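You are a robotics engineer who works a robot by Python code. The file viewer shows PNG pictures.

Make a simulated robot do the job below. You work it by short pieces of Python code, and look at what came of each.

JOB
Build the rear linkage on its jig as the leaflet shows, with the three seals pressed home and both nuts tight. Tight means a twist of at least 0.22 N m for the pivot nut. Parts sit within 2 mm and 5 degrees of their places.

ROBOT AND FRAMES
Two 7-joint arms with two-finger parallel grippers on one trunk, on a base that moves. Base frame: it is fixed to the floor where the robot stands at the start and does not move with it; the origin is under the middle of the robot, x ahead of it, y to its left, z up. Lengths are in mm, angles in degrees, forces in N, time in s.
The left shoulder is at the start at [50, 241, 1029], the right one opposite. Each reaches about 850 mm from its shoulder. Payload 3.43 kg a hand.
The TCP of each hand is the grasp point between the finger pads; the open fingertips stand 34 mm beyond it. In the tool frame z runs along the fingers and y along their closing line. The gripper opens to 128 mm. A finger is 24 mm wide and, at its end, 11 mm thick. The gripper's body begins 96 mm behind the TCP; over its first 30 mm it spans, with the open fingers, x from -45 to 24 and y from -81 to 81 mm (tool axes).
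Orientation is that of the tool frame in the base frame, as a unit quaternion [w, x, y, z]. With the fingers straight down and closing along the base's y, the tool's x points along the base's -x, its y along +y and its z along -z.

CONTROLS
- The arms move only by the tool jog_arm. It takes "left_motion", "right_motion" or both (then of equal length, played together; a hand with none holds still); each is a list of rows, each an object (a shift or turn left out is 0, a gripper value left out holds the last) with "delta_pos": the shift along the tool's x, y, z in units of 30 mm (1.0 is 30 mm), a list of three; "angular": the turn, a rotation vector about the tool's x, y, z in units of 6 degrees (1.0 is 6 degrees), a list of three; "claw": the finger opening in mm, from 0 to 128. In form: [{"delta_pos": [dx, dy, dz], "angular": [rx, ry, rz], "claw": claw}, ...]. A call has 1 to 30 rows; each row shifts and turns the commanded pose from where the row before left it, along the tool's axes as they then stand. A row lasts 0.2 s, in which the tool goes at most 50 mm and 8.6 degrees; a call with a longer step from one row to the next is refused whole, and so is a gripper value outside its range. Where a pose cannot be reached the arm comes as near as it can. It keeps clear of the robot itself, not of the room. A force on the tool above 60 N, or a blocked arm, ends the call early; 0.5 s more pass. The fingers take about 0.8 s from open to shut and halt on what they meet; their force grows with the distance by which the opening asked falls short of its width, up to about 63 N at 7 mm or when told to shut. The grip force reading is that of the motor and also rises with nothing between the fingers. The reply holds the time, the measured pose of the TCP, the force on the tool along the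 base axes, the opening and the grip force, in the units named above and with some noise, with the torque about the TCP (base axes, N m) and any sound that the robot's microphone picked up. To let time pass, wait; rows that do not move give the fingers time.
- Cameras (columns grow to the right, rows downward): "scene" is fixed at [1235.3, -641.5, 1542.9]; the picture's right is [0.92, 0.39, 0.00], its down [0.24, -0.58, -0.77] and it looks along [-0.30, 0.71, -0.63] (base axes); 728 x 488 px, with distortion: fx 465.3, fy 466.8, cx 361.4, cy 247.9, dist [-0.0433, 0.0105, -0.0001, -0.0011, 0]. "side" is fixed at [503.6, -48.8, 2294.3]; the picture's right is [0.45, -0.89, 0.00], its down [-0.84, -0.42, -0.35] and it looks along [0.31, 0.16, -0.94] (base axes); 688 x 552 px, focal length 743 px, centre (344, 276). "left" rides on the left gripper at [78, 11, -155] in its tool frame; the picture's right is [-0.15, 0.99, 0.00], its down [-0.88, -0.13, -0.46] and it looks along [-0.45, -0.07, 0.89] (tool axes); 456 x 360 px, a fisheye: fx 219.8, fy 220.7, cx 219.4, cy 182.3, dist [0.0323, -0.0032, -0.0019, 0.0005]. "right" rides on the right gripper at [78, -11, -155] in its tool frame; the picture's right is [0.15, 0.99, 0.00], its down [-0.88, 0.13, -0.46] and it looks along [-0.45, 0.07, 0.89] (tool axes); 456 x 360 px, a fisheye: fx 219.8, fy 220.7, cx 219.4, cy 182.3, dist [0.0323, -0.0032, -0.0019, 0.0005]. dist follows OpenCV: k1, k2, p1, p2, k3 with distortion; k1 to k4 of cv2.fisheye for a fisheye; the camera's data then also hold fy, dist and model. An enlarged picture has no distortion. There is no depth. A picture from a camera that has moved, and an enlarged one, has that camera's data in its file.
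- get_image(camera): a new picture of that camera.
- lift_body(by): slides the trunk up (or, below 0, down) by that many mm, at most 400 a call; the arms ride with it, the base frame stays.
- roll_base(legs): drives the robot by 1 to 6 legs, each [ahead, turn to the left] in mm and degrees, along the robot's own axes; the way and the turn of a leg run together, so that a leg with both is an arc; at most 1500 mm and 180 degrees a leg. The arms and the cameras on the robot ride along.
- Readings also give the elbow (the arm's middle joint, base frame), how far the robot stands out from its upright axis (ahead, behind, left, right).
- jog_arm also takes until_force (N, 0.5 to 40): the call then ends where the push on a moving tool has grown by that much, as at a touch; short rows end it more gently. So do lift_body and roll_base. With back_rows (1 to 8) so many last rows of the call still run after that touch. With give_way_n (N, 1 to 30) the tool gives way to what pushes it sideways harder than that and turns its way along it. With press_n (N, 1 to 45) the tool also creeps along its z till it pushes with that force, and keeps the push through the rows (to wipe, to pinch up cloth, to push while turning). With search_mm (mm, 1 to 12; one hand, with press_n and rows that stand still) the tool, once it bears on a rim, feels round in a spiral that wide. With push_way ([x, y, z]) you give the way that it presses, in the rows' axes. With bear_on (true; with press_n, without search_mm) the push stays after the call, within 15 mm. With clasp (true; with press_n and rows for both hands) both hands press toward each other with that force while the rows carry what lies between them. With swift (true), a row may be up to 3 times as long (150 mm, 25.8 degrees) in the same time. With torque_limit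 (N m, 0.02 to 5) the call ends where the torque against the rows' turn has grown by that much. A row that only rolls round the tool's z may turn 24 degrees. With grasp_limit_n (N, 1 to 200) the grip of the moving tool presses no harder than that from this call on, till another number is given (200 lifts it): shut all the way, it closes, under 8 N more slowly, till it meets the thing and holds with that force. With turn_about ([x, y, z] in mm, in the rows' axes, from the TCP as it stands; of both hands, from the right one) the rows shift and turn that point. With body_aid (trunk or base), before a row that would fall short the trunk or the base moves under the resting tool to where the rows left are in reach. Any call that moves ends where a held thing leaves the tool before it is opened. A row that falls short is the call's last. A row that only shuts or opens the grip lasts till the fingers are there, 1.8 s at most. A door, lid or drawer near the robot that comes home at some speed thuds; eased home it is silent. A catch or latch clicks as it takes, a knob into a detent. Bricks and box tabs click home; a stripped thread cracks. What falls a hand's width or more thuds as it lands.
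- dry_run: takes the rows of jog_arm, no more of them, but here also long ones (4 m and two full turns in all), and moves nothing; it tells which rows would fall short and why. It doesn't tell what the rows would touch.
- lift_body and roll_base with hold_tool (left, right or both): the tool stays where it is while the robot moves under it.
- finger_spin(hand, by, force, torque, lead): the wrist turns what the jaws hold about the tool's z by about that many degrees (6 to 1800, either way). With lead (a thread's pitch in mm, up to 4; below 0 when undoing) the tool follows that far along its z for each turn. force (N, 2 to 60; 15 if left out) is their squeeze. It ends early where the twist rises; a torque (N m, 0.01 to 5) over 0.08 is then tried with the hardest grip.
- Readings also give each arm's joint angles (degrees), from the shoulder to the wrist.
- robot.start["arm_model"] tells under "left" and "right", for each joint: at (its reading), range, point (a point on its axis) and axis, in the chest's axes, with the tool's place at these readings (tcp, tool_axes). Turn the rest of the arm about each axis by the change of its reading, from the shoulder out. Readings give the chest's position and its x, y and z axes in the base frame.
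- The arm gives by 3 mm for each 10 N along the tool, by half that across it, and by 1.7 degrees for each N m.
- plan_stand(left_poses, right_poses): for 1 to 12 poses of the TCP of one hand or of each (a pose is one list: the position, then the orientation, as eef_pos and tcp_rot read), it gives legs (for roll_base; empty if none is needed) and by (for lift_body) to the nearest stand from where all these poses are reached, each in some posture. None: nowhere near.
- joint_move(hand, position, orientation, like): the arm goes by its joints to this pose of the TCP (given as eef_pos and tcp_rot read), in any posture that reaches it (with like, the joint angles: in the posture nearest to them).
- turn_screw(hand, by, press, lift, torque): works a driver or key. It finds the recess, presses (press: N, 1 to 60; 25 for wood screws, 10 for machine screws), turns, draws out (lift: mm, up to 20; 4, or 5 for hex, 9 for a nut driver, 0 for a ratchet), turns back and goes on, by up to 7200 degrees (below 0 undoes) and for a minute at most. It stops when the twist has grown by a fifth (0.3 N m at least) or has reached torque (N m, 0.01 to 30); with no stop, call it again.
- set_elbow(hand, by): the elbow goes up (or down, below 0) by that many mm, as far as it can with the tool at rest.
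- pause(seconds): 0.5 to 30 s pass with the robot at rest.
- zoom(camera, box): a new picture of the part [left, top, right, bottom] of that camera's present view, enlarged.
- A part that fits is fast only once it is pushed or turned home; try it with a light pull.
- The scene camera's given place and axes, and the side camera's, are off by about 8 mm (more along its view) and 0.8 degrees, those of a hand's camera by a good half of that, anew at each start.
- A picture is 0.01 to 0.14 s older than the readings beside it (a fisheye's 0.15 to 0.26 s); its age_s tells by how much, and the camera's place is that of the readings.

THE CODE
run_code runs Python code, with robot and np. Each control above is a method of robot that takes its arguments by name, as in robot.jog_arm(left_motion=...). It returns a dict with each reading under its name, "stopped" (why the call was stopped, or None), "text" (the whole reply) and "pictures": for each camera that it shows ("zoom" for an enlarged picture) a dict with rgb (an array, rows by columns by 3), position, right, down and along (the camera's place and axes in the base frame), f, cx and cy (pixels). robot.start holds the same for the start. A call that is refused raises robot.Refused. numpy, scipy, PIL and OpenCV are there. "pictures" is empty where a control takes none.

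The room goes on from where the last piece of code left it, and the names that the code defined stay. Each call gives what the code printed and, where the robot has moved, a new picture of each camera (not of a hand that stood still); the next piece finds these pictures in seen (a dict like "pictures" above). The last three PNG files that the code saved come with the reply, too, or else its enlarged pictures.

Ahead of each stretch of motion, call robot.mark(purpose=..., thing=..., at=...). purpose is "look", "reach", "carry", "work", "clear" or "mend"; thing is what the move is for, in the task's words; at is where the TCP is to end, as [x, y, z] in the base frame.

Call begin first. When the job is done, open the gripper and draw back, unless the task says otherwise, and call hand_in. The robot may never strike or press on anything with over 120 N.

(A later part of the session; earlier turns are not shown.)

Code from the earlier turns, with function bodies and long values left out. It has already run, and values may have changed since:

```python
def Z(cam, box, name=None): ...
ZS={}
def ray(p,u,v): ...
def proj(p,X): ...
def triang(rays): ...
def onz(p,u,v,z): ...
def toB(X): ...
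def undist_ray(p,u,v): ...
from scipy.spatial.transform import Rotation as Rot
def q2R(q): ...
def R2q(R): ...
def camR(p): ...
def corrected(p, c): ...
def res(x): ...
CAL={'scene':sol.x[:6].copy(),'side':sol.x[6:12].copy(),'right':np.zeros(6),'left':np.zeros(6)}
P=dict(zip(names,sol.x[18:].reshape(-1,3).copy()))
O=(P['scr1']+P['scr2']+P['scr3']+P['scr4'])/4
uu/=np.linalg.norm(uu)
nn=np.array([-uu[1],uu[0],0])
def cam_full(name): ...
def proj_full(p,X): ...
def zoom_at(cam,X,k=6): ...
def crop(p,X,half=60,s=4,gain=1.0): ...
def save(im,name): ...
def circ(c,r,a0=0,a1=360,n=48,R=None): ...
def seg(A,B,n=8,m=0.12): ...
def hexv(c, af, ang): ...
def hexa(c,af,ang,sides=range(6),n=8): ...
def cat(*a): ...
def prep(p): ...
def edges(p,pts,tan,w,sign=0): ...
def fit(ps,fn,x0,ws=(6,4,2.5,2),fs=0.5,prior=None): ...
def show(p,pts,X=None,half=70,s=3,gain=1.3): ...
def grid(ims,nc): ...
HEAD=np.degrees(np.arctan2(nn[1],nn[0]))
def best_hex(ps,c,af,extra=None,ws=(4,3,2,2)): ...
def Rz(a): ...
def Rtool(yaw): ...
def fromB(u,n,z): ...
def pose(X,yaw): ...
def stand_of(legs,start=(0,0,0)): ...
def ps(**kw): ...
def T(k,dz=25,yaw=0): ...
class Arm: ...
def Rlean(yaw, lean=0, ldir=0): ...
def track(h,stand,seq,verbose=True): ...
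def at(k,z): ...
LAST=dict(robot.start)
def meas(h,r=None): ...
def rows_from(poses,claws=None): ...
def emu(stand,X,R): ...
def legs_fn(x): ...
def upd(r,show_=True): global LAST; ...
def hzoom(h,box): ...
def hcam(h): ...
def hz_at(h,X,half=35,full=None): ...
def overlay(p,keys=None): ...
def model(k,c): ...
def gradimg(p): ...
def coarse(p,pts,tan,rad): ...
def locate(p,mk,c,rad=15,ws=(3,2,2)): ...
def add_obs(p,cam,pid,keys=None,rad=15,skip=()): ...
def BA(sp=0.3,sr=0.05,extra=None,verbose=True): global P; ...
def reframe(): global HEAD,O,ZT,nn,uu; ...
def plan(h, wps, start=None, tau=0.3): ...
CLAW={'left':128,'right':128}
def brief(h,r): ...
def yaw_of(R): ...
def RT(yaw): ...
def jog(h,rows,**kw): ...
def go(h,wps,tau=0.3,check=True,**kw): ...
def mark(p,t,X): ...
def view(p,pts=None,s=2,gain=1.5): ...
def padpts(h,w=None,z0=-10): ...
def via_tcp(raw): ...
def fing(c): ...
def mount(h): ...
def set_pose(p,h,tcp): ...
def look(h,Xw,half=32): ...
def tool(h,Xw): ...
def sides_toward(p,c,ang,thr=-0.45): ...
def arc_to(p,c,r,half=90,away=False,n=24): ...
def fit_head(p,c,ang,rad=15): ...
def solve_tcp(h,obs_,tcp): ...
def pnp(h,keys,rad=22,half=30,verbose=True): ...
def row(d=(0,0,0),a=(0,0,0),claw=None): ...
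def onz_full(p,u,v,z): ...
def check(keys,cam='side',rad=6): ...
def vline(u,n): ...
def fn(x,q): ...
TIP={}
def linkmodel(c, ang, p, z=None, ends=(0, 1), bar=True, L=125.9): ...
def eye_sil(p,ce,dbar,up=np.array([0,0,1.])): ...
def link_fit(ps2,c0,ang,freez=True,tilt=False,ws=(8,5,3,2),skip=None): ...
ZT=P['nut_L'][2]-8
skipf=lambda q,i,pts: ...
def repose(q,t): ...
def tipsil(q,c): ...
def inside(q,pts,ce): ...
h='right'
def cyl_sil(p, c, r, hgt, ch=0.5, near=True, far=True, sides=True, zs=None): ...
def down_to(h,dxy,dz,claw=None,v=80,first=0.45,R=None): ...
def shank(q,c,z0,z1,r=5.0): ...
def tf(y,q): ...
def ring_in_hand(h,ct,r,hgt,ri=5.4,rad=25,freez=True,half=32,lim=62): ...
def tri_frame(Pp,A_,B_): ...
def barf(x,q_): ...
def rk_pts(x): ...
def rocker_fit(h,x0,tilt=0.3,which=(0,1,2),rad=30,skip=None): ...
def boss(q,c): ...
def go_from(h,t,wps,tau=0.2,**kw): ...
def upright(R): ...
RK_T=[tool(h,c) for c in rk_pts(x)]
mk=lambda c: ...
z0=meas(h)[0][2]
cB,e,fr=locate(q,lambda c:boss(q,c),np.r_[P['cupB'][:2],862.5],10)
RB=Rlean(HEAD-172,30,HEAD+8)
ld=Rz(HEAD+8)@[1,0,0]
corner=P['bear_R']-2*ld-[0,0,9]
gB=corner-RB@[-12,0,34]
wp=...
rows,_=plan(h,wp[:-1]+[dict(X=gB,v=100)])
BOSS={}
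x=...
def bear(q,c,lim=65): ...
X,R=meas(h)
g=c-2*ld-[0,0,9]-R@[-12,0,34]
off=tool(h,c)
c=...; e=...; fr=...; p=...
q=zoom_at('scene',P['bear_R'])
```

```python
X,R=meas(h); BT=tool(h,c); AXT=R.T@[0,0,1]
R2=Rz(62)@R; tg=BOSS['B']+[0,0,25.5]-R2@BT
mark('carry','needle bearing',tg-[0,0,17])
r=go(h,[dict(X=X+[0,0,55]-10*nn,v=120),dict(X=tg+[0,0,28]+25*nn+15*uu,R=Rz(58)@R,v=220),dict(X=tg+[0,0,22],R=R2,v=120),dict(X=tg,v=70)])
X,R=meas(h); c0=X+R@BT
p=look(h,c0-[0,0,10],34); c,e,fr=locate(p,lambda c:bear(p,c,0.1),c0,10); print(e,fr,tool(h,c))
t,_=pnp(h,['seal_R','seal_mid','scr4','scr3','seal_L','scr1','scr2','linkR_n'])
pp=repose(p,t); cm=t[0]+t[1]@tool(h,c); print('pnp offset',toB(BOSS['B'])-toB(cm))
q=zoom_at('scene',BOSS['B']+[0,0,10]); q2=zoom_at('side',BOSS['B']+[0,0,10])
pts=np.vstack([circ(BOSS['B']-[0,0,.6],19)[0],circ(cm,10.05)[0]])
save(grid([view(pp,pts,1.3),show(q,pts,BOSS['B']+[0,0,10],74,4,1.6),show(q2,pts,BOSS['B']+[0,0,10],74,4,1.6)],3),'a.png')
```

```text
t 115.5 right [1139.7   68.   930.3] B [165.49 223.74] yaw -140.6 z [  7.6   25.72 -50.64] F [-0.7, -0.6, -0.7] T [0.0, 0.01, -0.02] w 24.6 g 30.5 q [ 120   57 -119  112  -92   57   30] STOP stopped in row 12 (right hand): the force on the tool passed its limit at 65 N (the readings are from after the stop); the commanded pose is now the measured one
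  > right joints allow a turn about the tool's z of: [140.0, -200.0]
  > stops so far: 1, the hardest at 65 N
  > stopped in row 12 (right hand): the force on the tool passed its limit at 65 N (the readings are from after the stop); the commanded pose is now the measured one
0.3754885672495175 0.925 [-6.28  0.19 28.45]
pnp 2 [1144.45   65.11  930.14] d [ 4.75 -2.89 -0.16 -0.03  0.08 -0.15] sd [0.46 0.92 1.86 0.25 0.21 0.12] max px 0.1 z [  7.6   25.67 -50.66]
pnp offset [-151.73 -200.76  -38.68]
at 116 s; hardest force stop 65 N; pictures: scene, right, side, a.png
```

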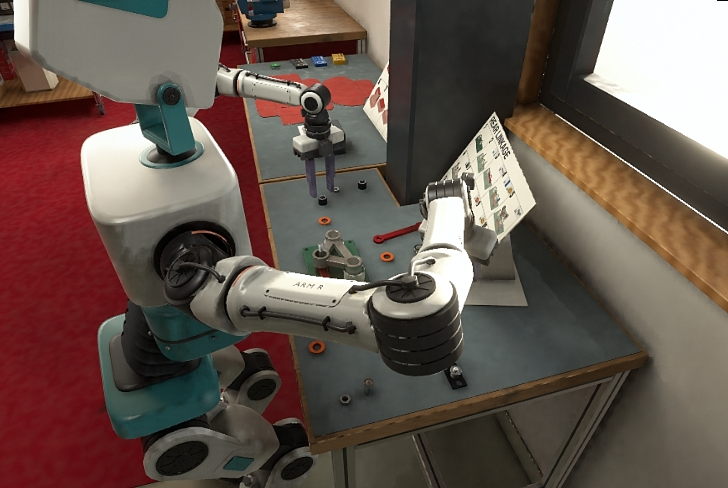

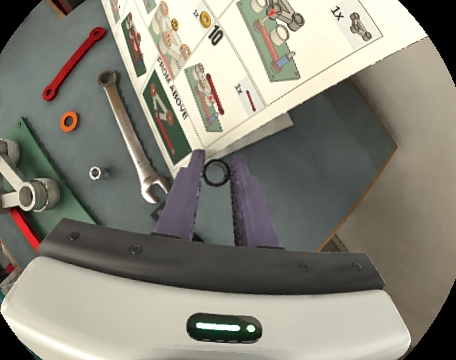

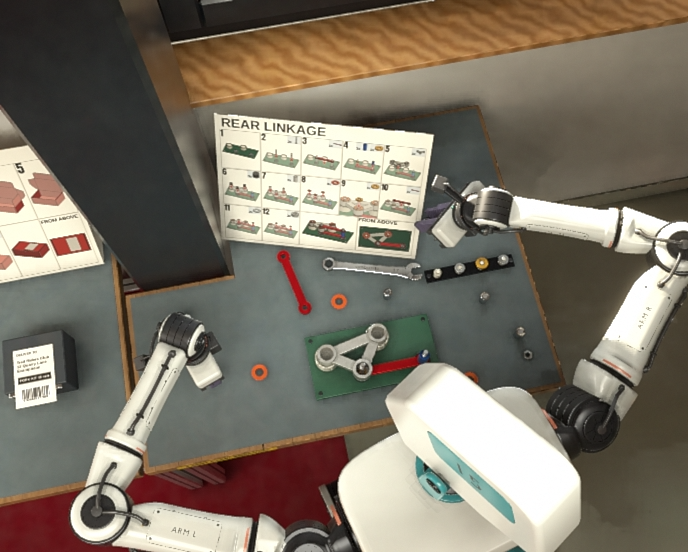

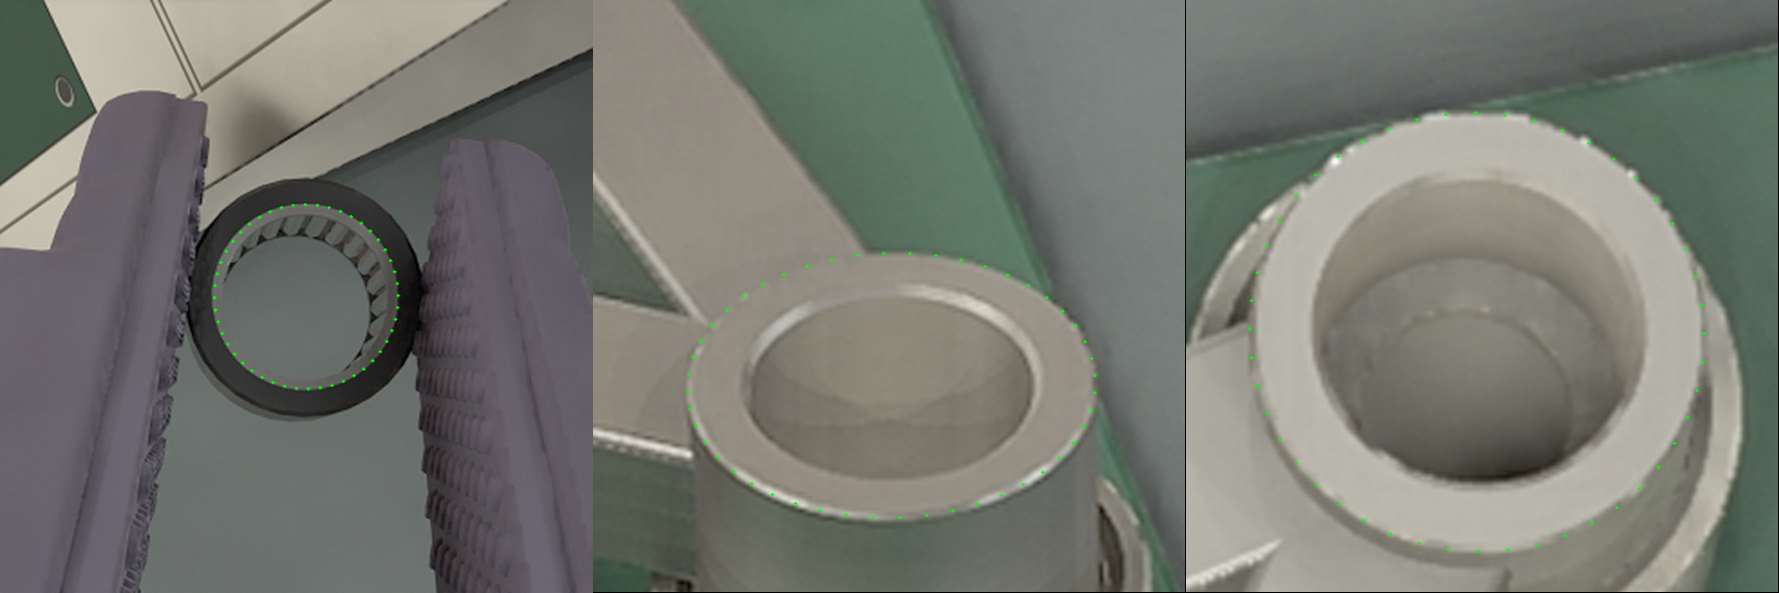

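```python
pS=corrected(Z('side',[200,90,450,290]),CAL['side']); pC=corrected(Z('scene',[360,100,660,320]),CAL['scene'])
save(pS['rgb'],'a.png'); save(pC['rgb'],'b.png')
print(LAST['chest position'],LAST['chest axes'],LAST['robot x, y, heading'])
S00=corrected(robot.start['pictures']['side'],CAL['side']);C00=corrected(robot.start['pictures']['scene'],CAL['scene'])
for nm,a_,b_ in [('leafBR',(427,204),(503,311)),('leafTL',(210,116),(494,111)),('leafTR',(423,78),(600,196))]:
    X_,e=triang([undist_ray(S00,*a_),undist_ray(C00,*b_)]); print(nm,toB(X_),np.round(e,1))
print('leafBL',toB(onz_full(S00,239,238,ZT+1)))
tm=corrected(ZS['t_mid'],CAL['side'])
print('spanner ring',toB(onz(tm,262,255,ZT+9)),'jaw',toB(onz(tm,604,118,ZT+7)))
```

```text
[631.2, -199.2, 1096.5] [[0.6155, 0.7881, 0.0011], [-0.7881, 0.6155, 0.0002], [-0.0005, -0.0009, 1.0]] [632.8, -195.3, 52.0]
leafBR [193.93 316.23 802.18] [0.6 0.6]
leafTL [-227.77  467.2  1063.17] [1.8 1.8]
leafTR [ 193.6   464.94 1067.58] [1. 1.]
leafBL [-229.22  319.27  800.42]
spanner ring [-42.6  224.6  808.42] jaw [143.21 263.85 806.42]
at 116 s; pictures: a.png, b.png
```

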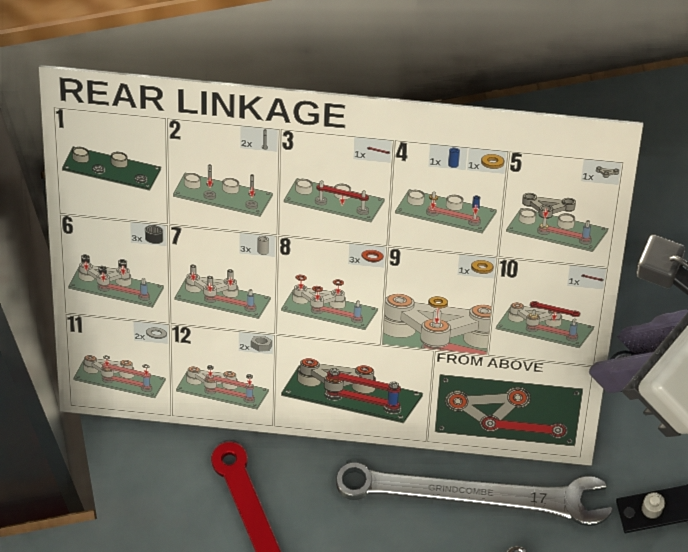

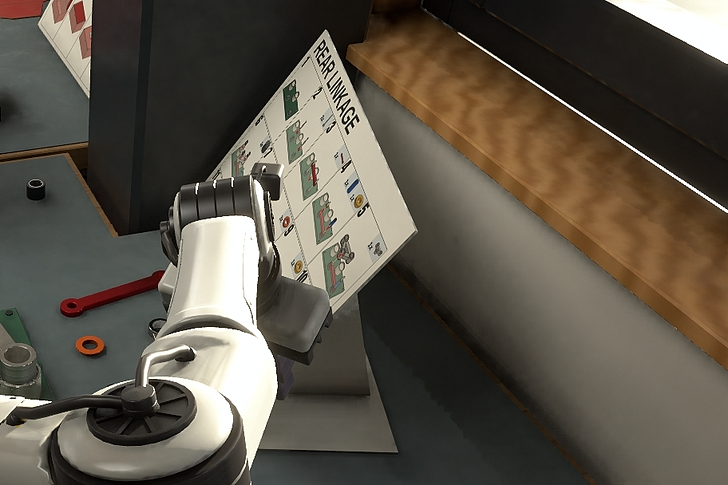

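```python
LEAF0={'BL':np.array([-228.,317.5]),'BR':np.array([193.8,316.2]),'TL':np.array([-227.8,466.5]),'TR':np.array([193.6,465.])}
for nm,a_,b_ in [('TL',(39,66),(327,30)),('TR',(643,123),(417,231))]:
    X_,e=triang([ray(pS,*a_),ray(pC,*b_)]); print(nm,toB(X_),np.round(e,1))
BL=toB(onz(pS,60,411,ZT+2));BR=toB(onz(pS,592,465,ZT+2)); print(BL,BR,np.linalg.norm(BR-BL),np.degrees(np.arctan2(*(BR-BL)[1::-1])))
print('spanner ring',toB(onz(pS,354,479,ZT+9)),'jaw',toB(onz(pS,596,500,ZT+7)))
print('link far',toB(onz(pS,229,459,ZT+8)),'near',toB(onz(pC,73,305,ZT+8)),toB(P['linkR_n']),toB(P['linkR_f']))
print('base corner now',toB(onz(pC,398,452,ZT+2)),'was',toB(onz(corrected(ZS['s_rock'],CAL['scene']),573,69,ZT+2)))
X,R=meas(h)
for nm,v in [('tip -y',[12,-24,34]),('tip -y lo',[-12,-24,34]),('tip +y',[12,24,34]),('body',[24,-70,-96]),('body',[-24,-70,-96]),('cam',[78,-11,-155])]: print(nm,toB(X+R@v))
print('bearing',toB(X+R@BT))
check(['sleeve_mid','seal_mid','gold2','wash1','wash2','sleeve_R1','sleeve_R2','nut_R'])
```

```text
TL [-219.36  467.51 1065.4 ] [0.3 0.3]
TR [ 183.15  337.33 1066.24] [0.1 0.1]
[-266.42  323.94  801.42] [137.31 193.88 801.42] 424.157934424222 -17.857233084803546
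spanner ring [-49.09 217.35 808.42] jaw [132.58 162.88 806.42]
link far [-141.91  254.01  807.42] near [-117.75  132.75  807.42] [-119.89  147.55  806.86] [-132.93  272.54  806.87]
base corner now [193.73 378.   801.42] was [193.21 509.05 801.42]
tip -y [130.9  229.62 904.9 ]
tip -y lo [144.7  213.49 893.71]
tip +y [167.99 260.03 906.8 ]
body [ 123.42  158.75 1023.57]
body [ 151.02  126.49 1001.18]
cam [ 153.82  209.84 1103.22]
bearing [161.37 230.61 902.24]
sleeve_mid [-0.56 -0.05] 0.46 0.9 | seal_mid [-0.03 -0.04] 0.23 1.0 | gold2 [0.05 0.04] 0.25 1.0 | wash1 [0.03 0.01] 0.28 1.0 | wash2 [0.15 0.02] 0.26 1.0 | sleeve_R1 [ 0.06 -0.03] 0.48 0.9 | sleeve_R2 [ 0.82 -0.42] 0.27 0.95 | nut_R [ 0.1  -0.12] 0.48 1.0 |
at 116 s; pictures: 505_zoom.png, 506_zoom.png, 507_zoom.png
```

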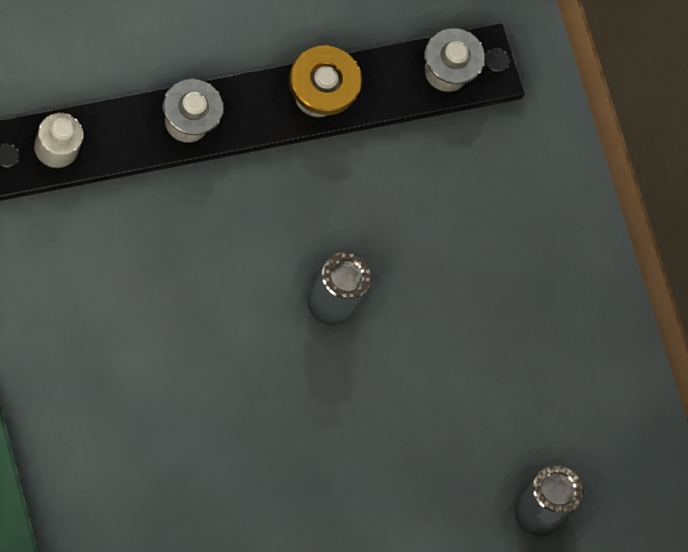

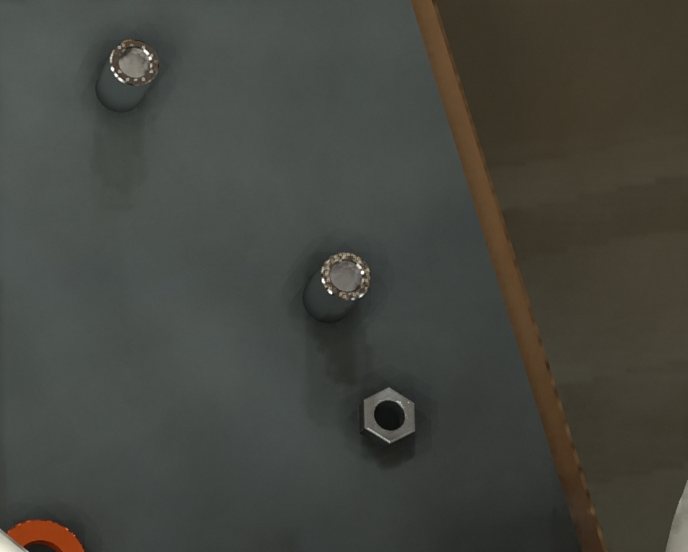

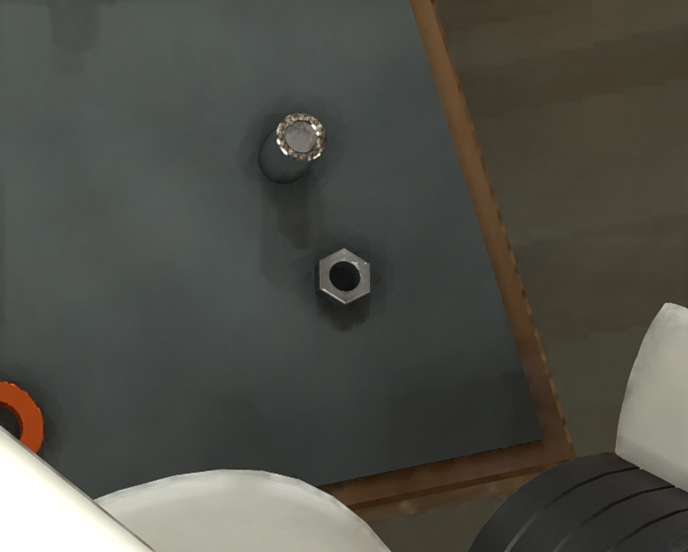

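```python
LEAF={'BL':BL[:2].copy(),'BR':BR[:2].copy()}
def boxpts(x0,x1,y0,y1,z0,z1,st=12):
    g=[np.linspace(a,b,max(2,int(abs(b-a)/st)+2)) for a,b in ((x0,x1),(y0,y1),(z0,z1))]
    G=np.stack(np.meshgrid(*g,indexing='ij'),-1).reshape(-1,3)
    return G[(np.isin(G[:,0],[x0,x1]))|(np.isin(G[:,1],[y0,y1]))|(np.isin(G[:,2],[z0,z1]))]
def hand_pts(h,w):
    cy=11 if h=='left' else -11; out=[]
    for s_ in (-1,1):
        out+=[boxpts(-12,12,s_*w/2,s_*(w/2+11),0,34,8),boxpts(-12,12,s_*w/2,s_*(w/2+17),-96,0)]
    out+=[boxpts(-28,28,-68,68,-150,-96),boxpts(-47,-24,-22,22,-145,-96),boxpts(60,98,cy-18,cy+18,-185,-145),boxpts(-48,48,-48,48,-285,-150,16)]
    return np.vstack(out)
OBST={}   # name: (u,n,radius,top)
def set_obst():
    OBST.clear()
    for k,r_ in [('sleeve_mid',8),('sleeve_R1',8),('sleeve_R2',8),('bear_L1',13),('bear_L2',13),('gold2',12.5),('wash1',10.6),('wash2',10.6)]:
        if k not in GONE: b=toB(P[k]); OBST[k]=(b[0],b[1],r_,b[2]+(4 if k[:4] in('wash','gold') else 0))
    for k in TIP: b=toB(TIP[k]); OBST['bolt'+k[-1]]=(b[0],b[1],5,b[2])
    b=toB(TIP['sockQ']); OBST['spacer']=(b[0],b[1],10,871)
    for k in BOSS: b=toB(BOSS[k]); OBST['boss'+k]=(b[0],b[1],19,b[2])
GONE=set(); set_obst()
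def clearance(h,rows,start=None,held=None,ignore=()):
    X,R=start or meas(h); w=CLAW[h] if CLAW[h]>0 else LAST[h+'_width']; best={}
    for i,rw in enumerate([None]+rows):
      for sub in ((0,) if rw is None else (0.33,0.66,1)):
        if rw is not None:
            Xs=X+R@np.array(rw['delta_pos'])*30*sub; Rs=R@Rot.from_rotvec(np.radians(np.array(rw['angular'])*6*sub)).as_matrix()
            if rw.get('claw',0)>0: w=rw['claw']
        else: Xs,Rs=X,R
        pts=hand_pts(h,w)
        if held is not None: pts=np.vstack([pts,held])
        W=Xs+pts@Rs.T; B=np.c_[(W-O)@uu,(W-O)@nn,W[:,2]]
        d={}
        e=LEAF['BR']-LEAF['BL'];L_=np.linalg.norm(e);e=e/L_;f=np.array([-e[1],e[0]])
        a=(B[:,:2]-LEAF['BL'])@e;b=(B[:,:2]-LEAF['BL'])@f;z=B[:,2]-ZT
        s_=np.clip((b*149+z*267)/(149**2+267**2),0,1); dp=np.hypot(b-149*s_,z-267*s_)
        d['leaflet']=np.hypot(dp,np.maximum(0,np.maximum(-a,a-L_))).min()
        d['pillar']=np.hypot(np.maximum(0,np.maximum(B[:,0]+265,-490-B[:,0])),np.maximum(0,250-B[:,1])).min()
        d['bench']=z.min(); d['wall']=(520-B[:,1]).min()
        for k,(u_,n_,r_,t_) in OBST.items():
            d[k]=np.hypot(np.maximum(0,np.hypot(B[:,0]-u_,B[:,1]-n_)-r_),np.maximum(0,B[:,2]-t_)).min()
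        for k,v in d.items():
            if k not in ignore and (k not in best or v<best[k][0]-0.01): best[k]=(round(float(v),1),i)
      if rw is not None: X,R=Xs,Rs
    return {k:v for k,v in best.items() if v[0]<35}
def go(h,wps,tau=0.3,held=None,minc=6,ignore=(),start=None,**kw):
    rows,c=plan(h,wps,tau=tau,start=start)
    cl=clearance(h,rows,start,held,ignore); print('clear',cl)
    bad={k:v for k,v in cl.items() if v[0]<minc and v[1]>0 and k!='bench'}
    if bad or cl.get('bench',(9,))[0]<-0.5: raise RuntimeError('too close '+str(bad))
    t=robot.dry_run(**{h+'_motion':rows[:30]})['text']
    if 'every row is in reach' not in t: raise RuntimeError(t)
    for j in range(0,len(rows),30):
        r=jog(h,rows[j:j+30],**kw)
        if r['stopped'] and 'as much as was asked' not in r['stopped']: raise RuntimeError(r['stopped'])
        if r['stopped']: break
    return r
def held_cyl(ct,r_,hgt,ax=np.array([0,0,-1.])):
    ax=np.asarray(ax,float); e1=np.cross(ax,[0,1,0]);e1/=np.linalg.norm(e1);e2=np.cross(ax,e1); a=np.radians(np.arange(0,360,30))
    ring=r_*(np.cos(a)[:,None]*e1+np.sin(a)[:,None]*e2); return np.vstack([np.asarray(ct)+ring*k-ax*z for z in (0,hgt) for k in (1,0.5)])
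X,R=meas(h); HB=held_cyl(BT,13,20,AXT)
mark('carry','needle bearing',tg-[0,0,17])
wp=[dict(X=X+8*uu-40*nn+[0,0,8],v=90),dict(X=tg+[0,0,28]+15*nn+12*uu,R=Rz(-3)@R2,v=190),dict(X=tg+[0,0,22],R=R2,v=120),dict(X=tg,v=70)]
r=go(h,wp,held=HB,minc=4)
X,R=meas(h); c0=X+R@BT
p=look(h,c0-[0,0,10],34); c,e,fr=locate(p,lambda c:bear(p,c,0.1),c0,10); print(e,fr,tool(h,c))
t,_=pnp(h,['seal_R','seal_mid','scr4','scr3','seal_L','scr1','scr2','bear_L1'])
pp=repose(p,t); cm=t[0]+t[1]@tool(h,c); print('pnp offset',toB(BOSS['B'])-toB(cm))
q=zoom_at('scene',BOSS['B']+[0,0,10]); q2=zoom_at('side',BOSS['B']+[0,0,10])
pts=np.vstack([circ(BOSS['B']-[0,0,.6],19)[0],circ(cm,10.05)[0]])
save(grid([view(pp,pts,1.3),show(q,pts,BOSS['B']+[0,0,10],74,4,1.6),show(q2,pts,BOSS['B']+[0,0,10],74,4,1.6)],3),'a.png')
```

```text
clear {'leaflet': (2.4, 0), 'bossB': (5.5, 13)}
t 118.4 right [899.7  55.9 915.4] B [25.7  28.28] yaw -110.3 z [ -8.83  27.43 -49.53] F [0.0, -0.3, 0.3] T [-0.03, 0.01, -0.01] w 24.6 g 31.0 q [ 118   43 -114  136  -99   48   41] 
  > right joints allow a turn about the tool's z of: [130.0, -210.0]
  > stops so far: 1, the hardest at 65 N
0.36129688261489545 0.9375 [-6.13  0.07 28.52]
pnp 4 [898.41  53.45 915.14] d [-1.29 -2.45 -0.26  0.24 -0.14  0.18] sd [0.51 0.38 0.29 0.14 0.16 0.08] max px 0.5 z [ -8.8   27.61 -49.43]
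pnp offset [ -3.23   2.53 -24.05]
at 118 s; pictures: scene, right, side, a.png
```

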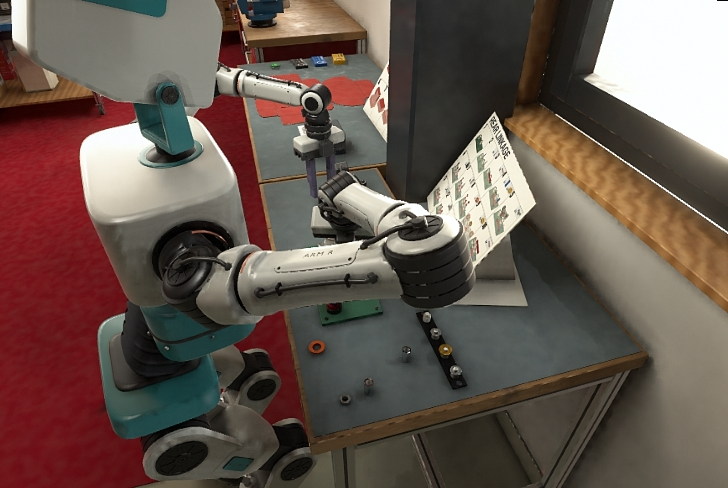

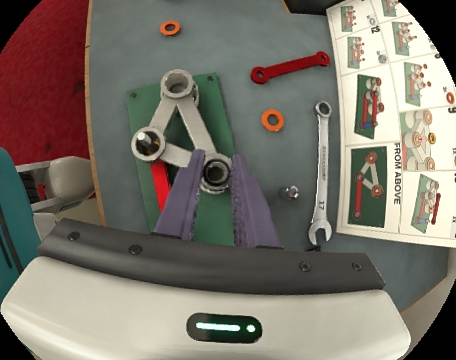

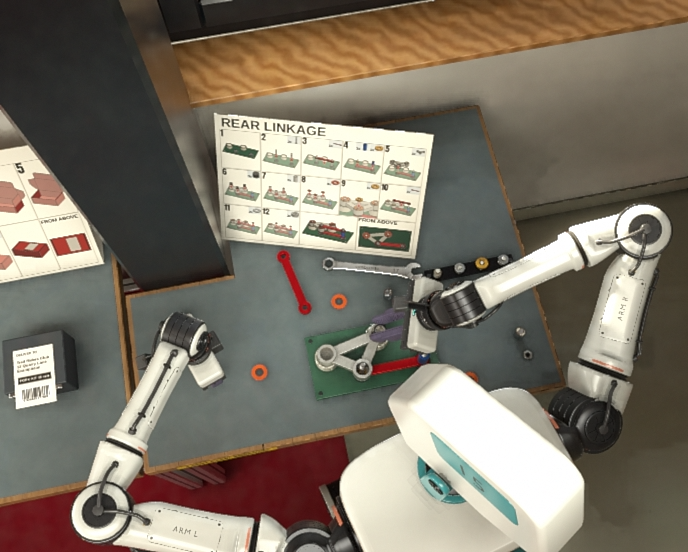

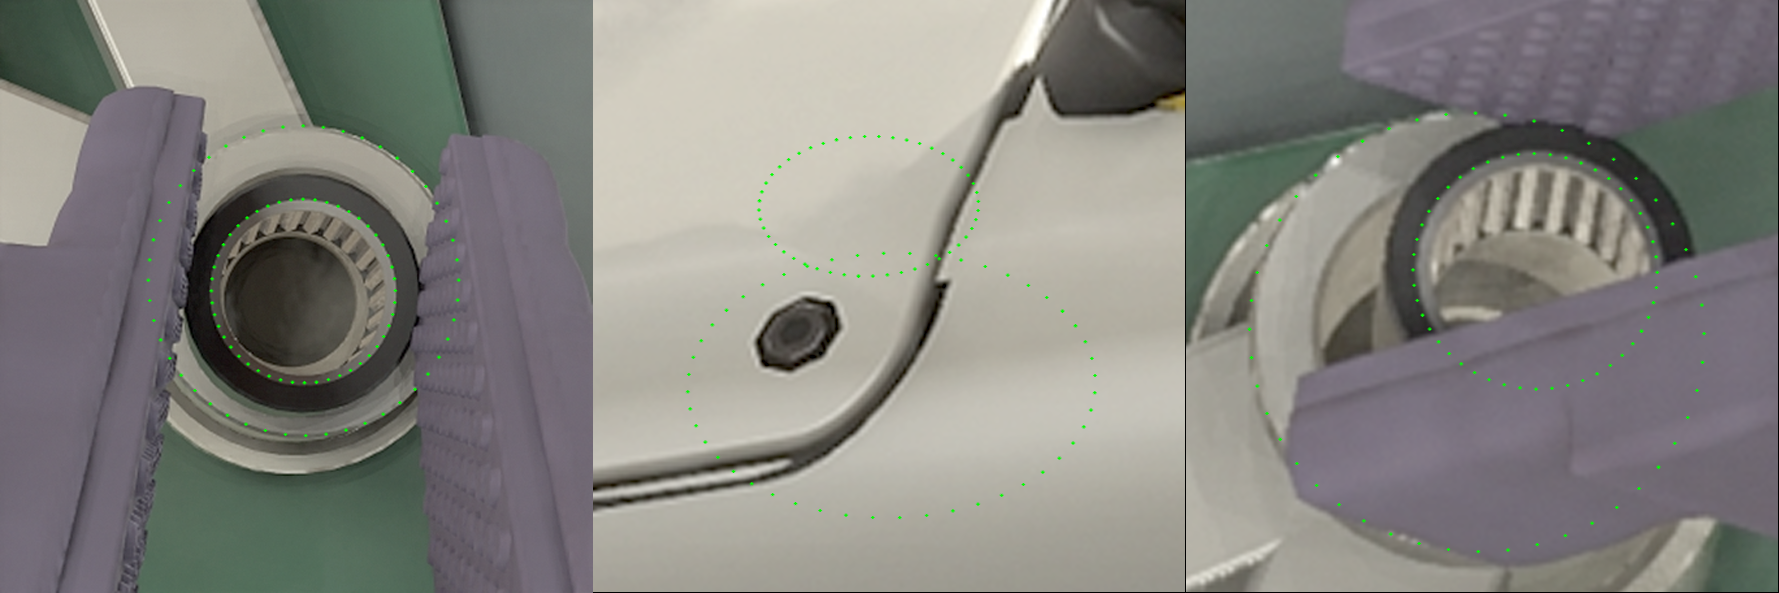

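```python
def ymask(pts,t,lim): return np.abs(((pts-t[0])@t[1])[:,1])<lim
full_=lambda c:circ(c-[0,0,0.6],19,n=72); m_=ymask(full_(BOSS['B'])[0],t,12)
cb,e,fr=locate(pp,lambda c:tuple(a[m_] for a in full_(c)),BOSS['B'],3); print('boss seen',toB(cb)-toB(BOSS['B']),e)
cl,e,fr=locate(pp,lambda c:arc_to(pp,c,13,55,False,30),cm-[0,0,19.4],4); print('bottom outer - top',toB(cl)-toB(cm),e)
ci,e,fr=locate(pp,lambda c:arc_to(pp,c,8.5,70,True,30),cm-[0,0,19],5); print('bottom inner - top',toB(ci)-toB(cm),e)
cs_,e,fr=locate(q2,lambda c:arc_to(q2,c,13,70,True,30),cm-[0,0,.5],5); print('side top',toB(cs_)-toB(cm),e)
save(view(pp,np.vstack([full_(cb)[0][m_],arc_to(pp,cl,13,55)[0],arc_to(pp,ci,8.5,70,True)[0]]),1.6,1.8),'a.png')
```

```text
boss seen [-0.07 -0.02  0.  ] 0.48999969900366097
bottom outer - top [ -0.46   0.49 -19.4 ] 0.4283314783538315
bottom inner - top [  0.01  -0.68 -19.  ] 0.262109394507828
side top [ 0.36 -0.16 -0.5 ] 0.15679073158657703
at 118 s; pictures: a.png
```

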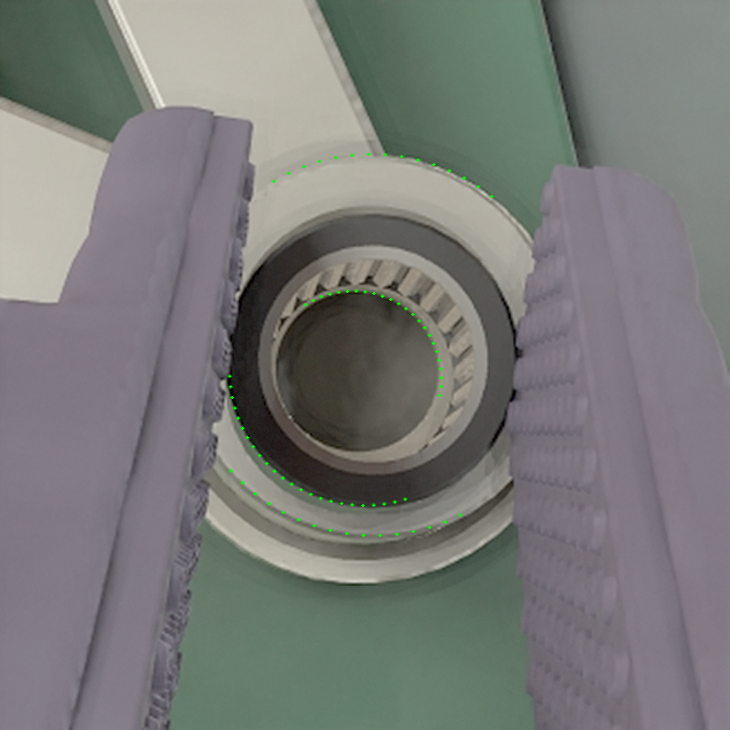

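```python
def wrow(R,d,claw=None): return row(R.T@np.asarray(d,float),claw=claw)
Rt=t[1]; z0=meas(h)[0][2]
r=jog(h,[wrow(Rt,-3.3*uu+2.52*nn+[0,0,-1]),wrow(Rt,[0,0,-1.5])]+[wrow(Rt,[0,0,-2])]*9,until_force=4)
print(z0-meas(h)[0][2])
X,R=meas(h); p=look(h,X+R@BT-[0,0,5],34); q2=zoom_at('side',BOSS['B'])
save(grid([view(p,None,1.2,1.7),crop(q2,BOSS['B'],68,4,1.6)[0]],2),'a.png')
```

```text
t 121.2 right [901.   60.7 898.9] B [22.75 32.28] yaw -110.3 z [ -8.83  27.43 -49.53] F [0.3, -0.2, -0.2] T [-0.02, -0.01, 0.03] w 24.6 g 30.4 q [ 116   42 -116  135 -103   47   43] STOP stopped in row 11 (right hand): the force on the tool changed by as much as was asked; the commanded pose now lies on the row's line, as far along as the tool got
  > right joints allow a turn about the tool's z of: [130.0, -230.0]
  > stops so far: 1, the hardest at 65 N
  > stopped in row 11 (right hand): the force on the tool changed by as much as was asked; the commanded pose now lies on the row's line, as far along as the tool got
16.5
at 121 s; pictures: scene, right, side, a.png
```

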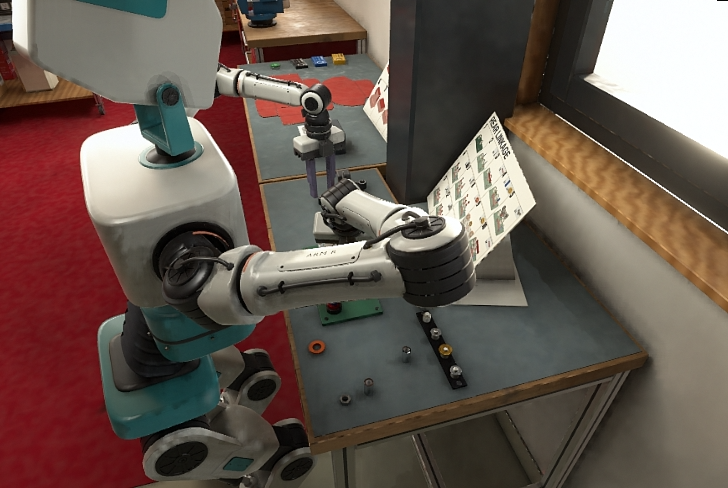

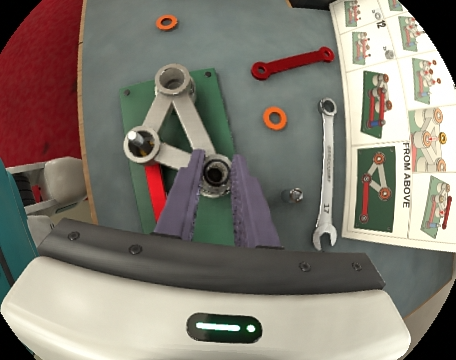

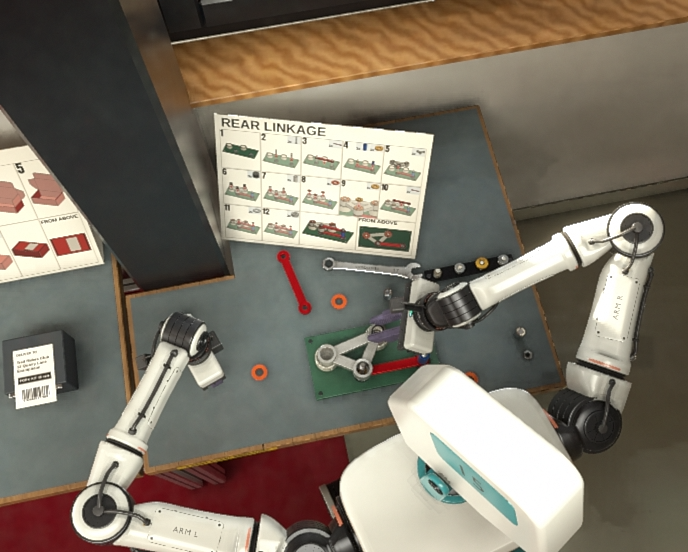

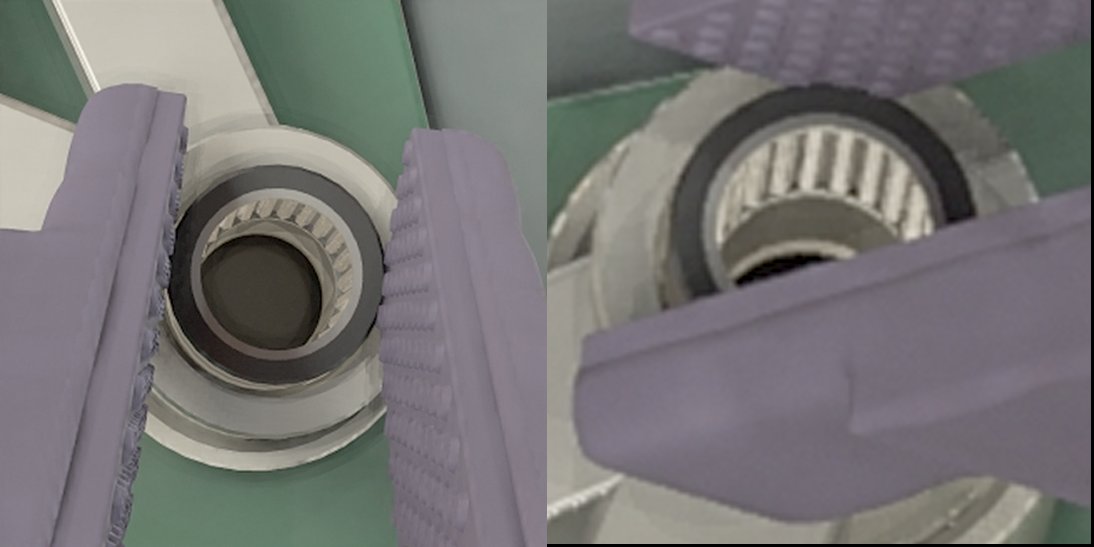

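```python
X,R=meas(h)
mark('clear','needle bearing',X+[0,0,45])
jog(h,[row(claw=34)])
p=look(h,X+R@BT-[0,0,10],34); save(view(p,None,1.2,1.7),'a.png')
def leaf_pose(s_):
    # rigid slide from the present place (0) to the first place (1)
    e1=LEAFN['BR']-LEAFN['BL'];e0=LEAF0['BR']-LEAF0['BL'];a1=np.arctan2(e1[1],e1[0]);a0=np.arctan2(e0[1],e0[0]);th=a0-a1
    m1=(LEAFN['BR']+LEAFN['BL'])/2;m0=(LEAF0['BR']+LEAF0['BL'])/2
    rot=lambda a:np.array([[np.cos(a),-np.sin(a)],[np.sin(a),np.cos(a)]])
    c=np.linalg.solve(np.eye(2)-rot(th),m0-rot(th)@m1)
    return c+rot(th*s_)@(m1-c),np.degrees(a1+th*s_)
LEAFN={k:v.copy() for k,v in LEAF.items()}
def push_pose(s_,back=0,up=0):
    m_,a=leaf_pose(s_); e=np.array([np.cos(np.radians(a)),np.sin(np.radians(a))]);f=np.array([-e[1],e[0]])
    pt=m_+55*e+f*(28*149/267-back); Rp=Rlean(HEAD+a,13,HEAD+a)
    return fromB(pt[0],pt[1],ZT+28+up)-Rp@[-12,0,34],Rp
for s_ in (0,0.5,1): print(leaf_pose(s_),toB(push_pose(s_)[0]))
X0,R0=push_pose(0,10)
mark('mend','leaflet stand',push_pose(1)[0])
wp=[dict(X=X+[0,0,50],v=130),dict(X=push_pose(0,25,55)[0],R=R0,claw=120,v=200),dict(X=X0,v=110)]
r=go(h,wp,minc=5,ignore=('bossB',))
print(robot.dry_run(right_motion=rows_from([meas(h),push_pose(0.5),push_pose(1)]))['text'])
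```

```text
t 121.9 right [901.   60.7 898.9] B [22.75 32.28] yaw -110.3 z [ -8.83  27.43 -49.53] F [0.2, -0.3, 0.8] T [-0.01, -0.02, 0.04] w 34.7 g 0.1 q [ 116   42 -116  135 -103   47   43] 
  > right joints allow a turn about the tool's z of: [130.0, -230.0]
  > stops so far: 1, the hardest at 65 N
(array([-64.56, 258.91]), np.float64(-17.857233084803546)) [-13.34 238.51 857.84]
(array([-38.59, 286.05]), np.float64(-9.0169099012542)) [ 15.15 273.76 857.84]
(array([-17.1 , 316.85]), np.float64(-0.17658671770485512)) [ 37.89 312.97 857.84]
clear {'leaflet': (8.7, 21), 'bench': (22.6, 21), 'bossP': (34.9, 0)}
t 126.4 right [1030.1  213.6  858.5] B [-16.69 228.47] yaw -17.6 z [ 12.11   4.66 -55.81] F [-0.5, -0.1, -0.9] T [0.02, 0.0, 0.01] w 120.5 g 0.0 q [ 103    8 -114   71  -83   74  -88] 
  > right joints allow a turn about the tool's z of: [260.0, -80.0]
  > stops so far: 1, the hardest at 65 N
every row is in reach
at 126 s; pictures: scene, right, side, a.png
```

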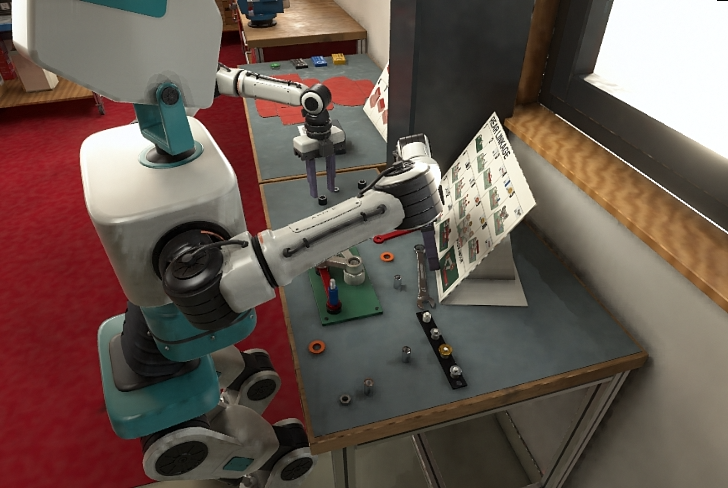

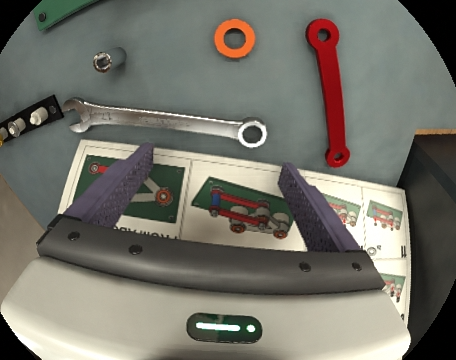

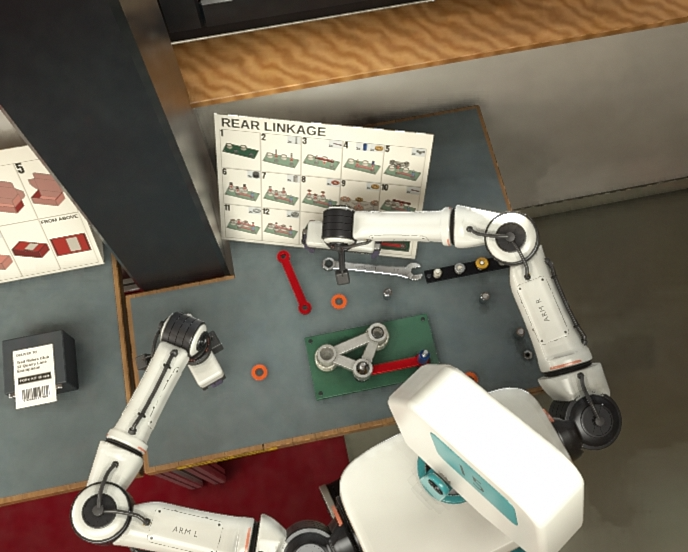

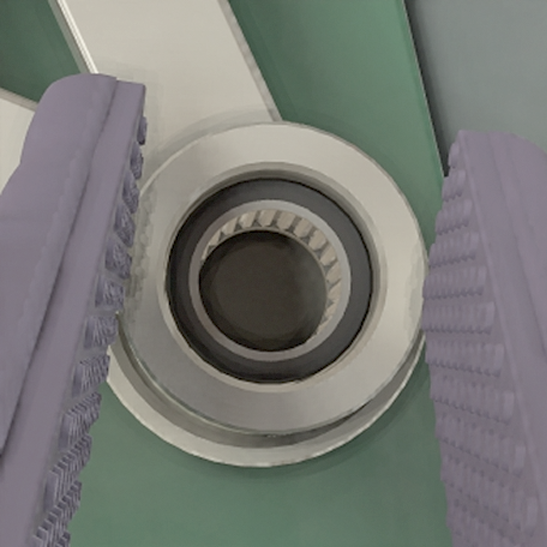

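```python
wp=[dict(X=push_pose(s_)[0],R=push_pose(s_)[1],v=25) for s_ in (0,0.25,0.5,0.75,1.0)]
r=go(h,wp,tau=0.1,ignore=('leaflet',),until_force=18)
pS=corrected(Z('side',[200,60,450,260]),CAL['side']); 
pts=np.array([fromB(*LEAF0[k],ZT+(2 if k[0]=='B' else 267)) for k in LEAF0]); pts=np.vstack([seg(pts[i],pts[j],30,0)[0] for i,j in ((0,1),(1,3),(3,2),(2,0))])
save(view(pS,pts,1,1.2),'a.png')
```

```text
clear {'bench': (22.6, 3)}
t 131.1 right [1129.7  223.9  856.4] B [ 37.19 312.87] yaw -0.2 z [  9.91   7.9  -55.88] F [-0.3, 0.8, 0.4] T [-0.02, -0.02, -0.05] w 120.5 g 0.0 q [  99   14 -112   58  -83   72 -123] 
  > right joints allow a turn about the tool's z of: [300.0, -50.0]
  > stops so far: 1, the hardest at 65 N
at 131 s; pictures: scene, right, side, a.png
```

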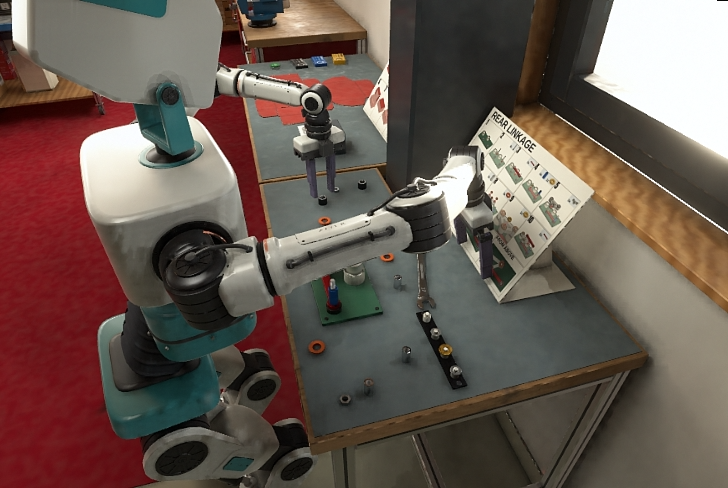

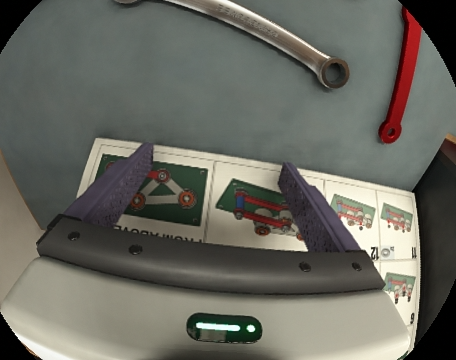

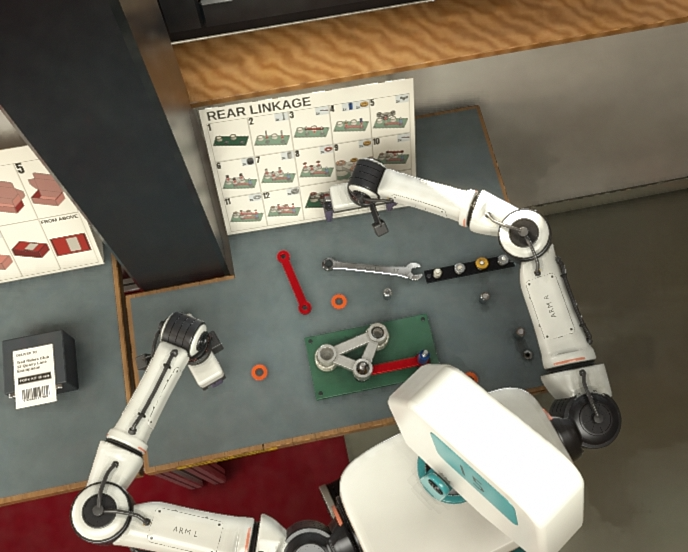

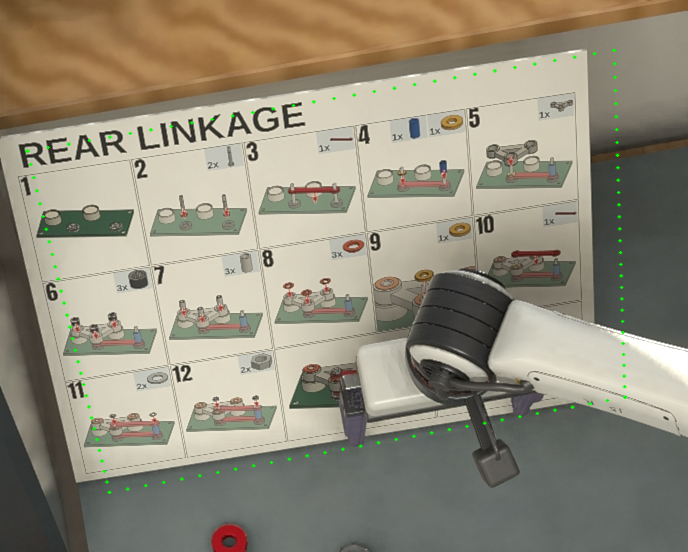

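```python
LEAF={'BL':toB(onz(pS,76,482,ZT+2))[:2]}; tl=toB(onz(pS,-3,131,ZT+267))[:2]; tr=toB(onz(pS,586,50,ZT+267))[:2]; LEAF['BR']=LEAF['BL']+(tr-tl)/np.linalg.norm(tr-tl)*422; print(LEAF,tl,tr)
sr=np.array([-49.1,217.4]);sj=np.array([132.6,162.9]); sm=(sr+sj)/2+(sj-sr)*0.02; sa=np.degrees(np.arctan2(*(sj-sr)[::-1]))
sr0=np.array([-42.6,224.6]);sj0=np.array([143.2,263.9]); sm0=(sr0+sj0)/2+(sj0-sr0)*0.02; sa0=np.degrees(np.arctan2(*(sj0-sr0)[::-1]))
X,R=meas(h)
mark('mend','spanner',fromB(*sm,ZT+35))
r=go(h,[dict(X=X-35*nn+[0,0,25],R=Rlean(HEAD-8,11,HEAD),v=120,claw=100),dict(X=fromB(*sm,ZT+70),R=RT(sa-90),claw=36,v=150),dict(X=fromB(*sm,ZT+52),v=80)],minc=0)
t,_=pnp(h,['seal_mid','scr1','scr2','sleeve_mid','seal_L','scr4'])
p=repose(look(h,fromB(*sm,ZT+5),45),t)
save(view(p,np.vstack([seg(fromB(*sr,ZT+6),fromB(*sj,ZT+6),40,0)[0],t[0]+seg([-30,0,47],[30,0,47],12,0)[0]@t[1].T]),1.3),'a.png')
print((fromB(*sm,ZT)-t[0])@t[1])
```

```text
{'BL': array([-252.47,  331.23]), 'BR': array([169.15, 313.5 ])} [-246.16  486.5 ] [174.15 468.83]
clear {'leaflet': (0.1, 1), 'bench': (18.0, 19), 'sleeve_mid': (28.8, 19)}
t 135.4 right [1037.4  140.4  851.5] B [ 45.17 188.66] yaw -106.7 z [  0.25  -0.03 -57.3 ] F [0.1, 0.4, -1.0] T [0.0, 0.03, 0.0] w 52.8 g 0.1 q [ 106   21 -117   82  -72   72   -4] 
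  > right joints allow a turn about the tool's z of: [190.0, -170.0]
  > stops so far: 1, the hardest at 65 N
pnp 2 [1038.35  138.61  848.66] d [ 0.95 -1.79 -2.84 -0.03 -0.08 -0.04] sd [0.16 0.36 1.18 0.25 0.26 0.11] max px 0.0 z [  0.34  -0.06 -57.3 ]
[ 2.08 -0.02 49.24]
at 136 s; pictures: scene, right, side, a.png
```

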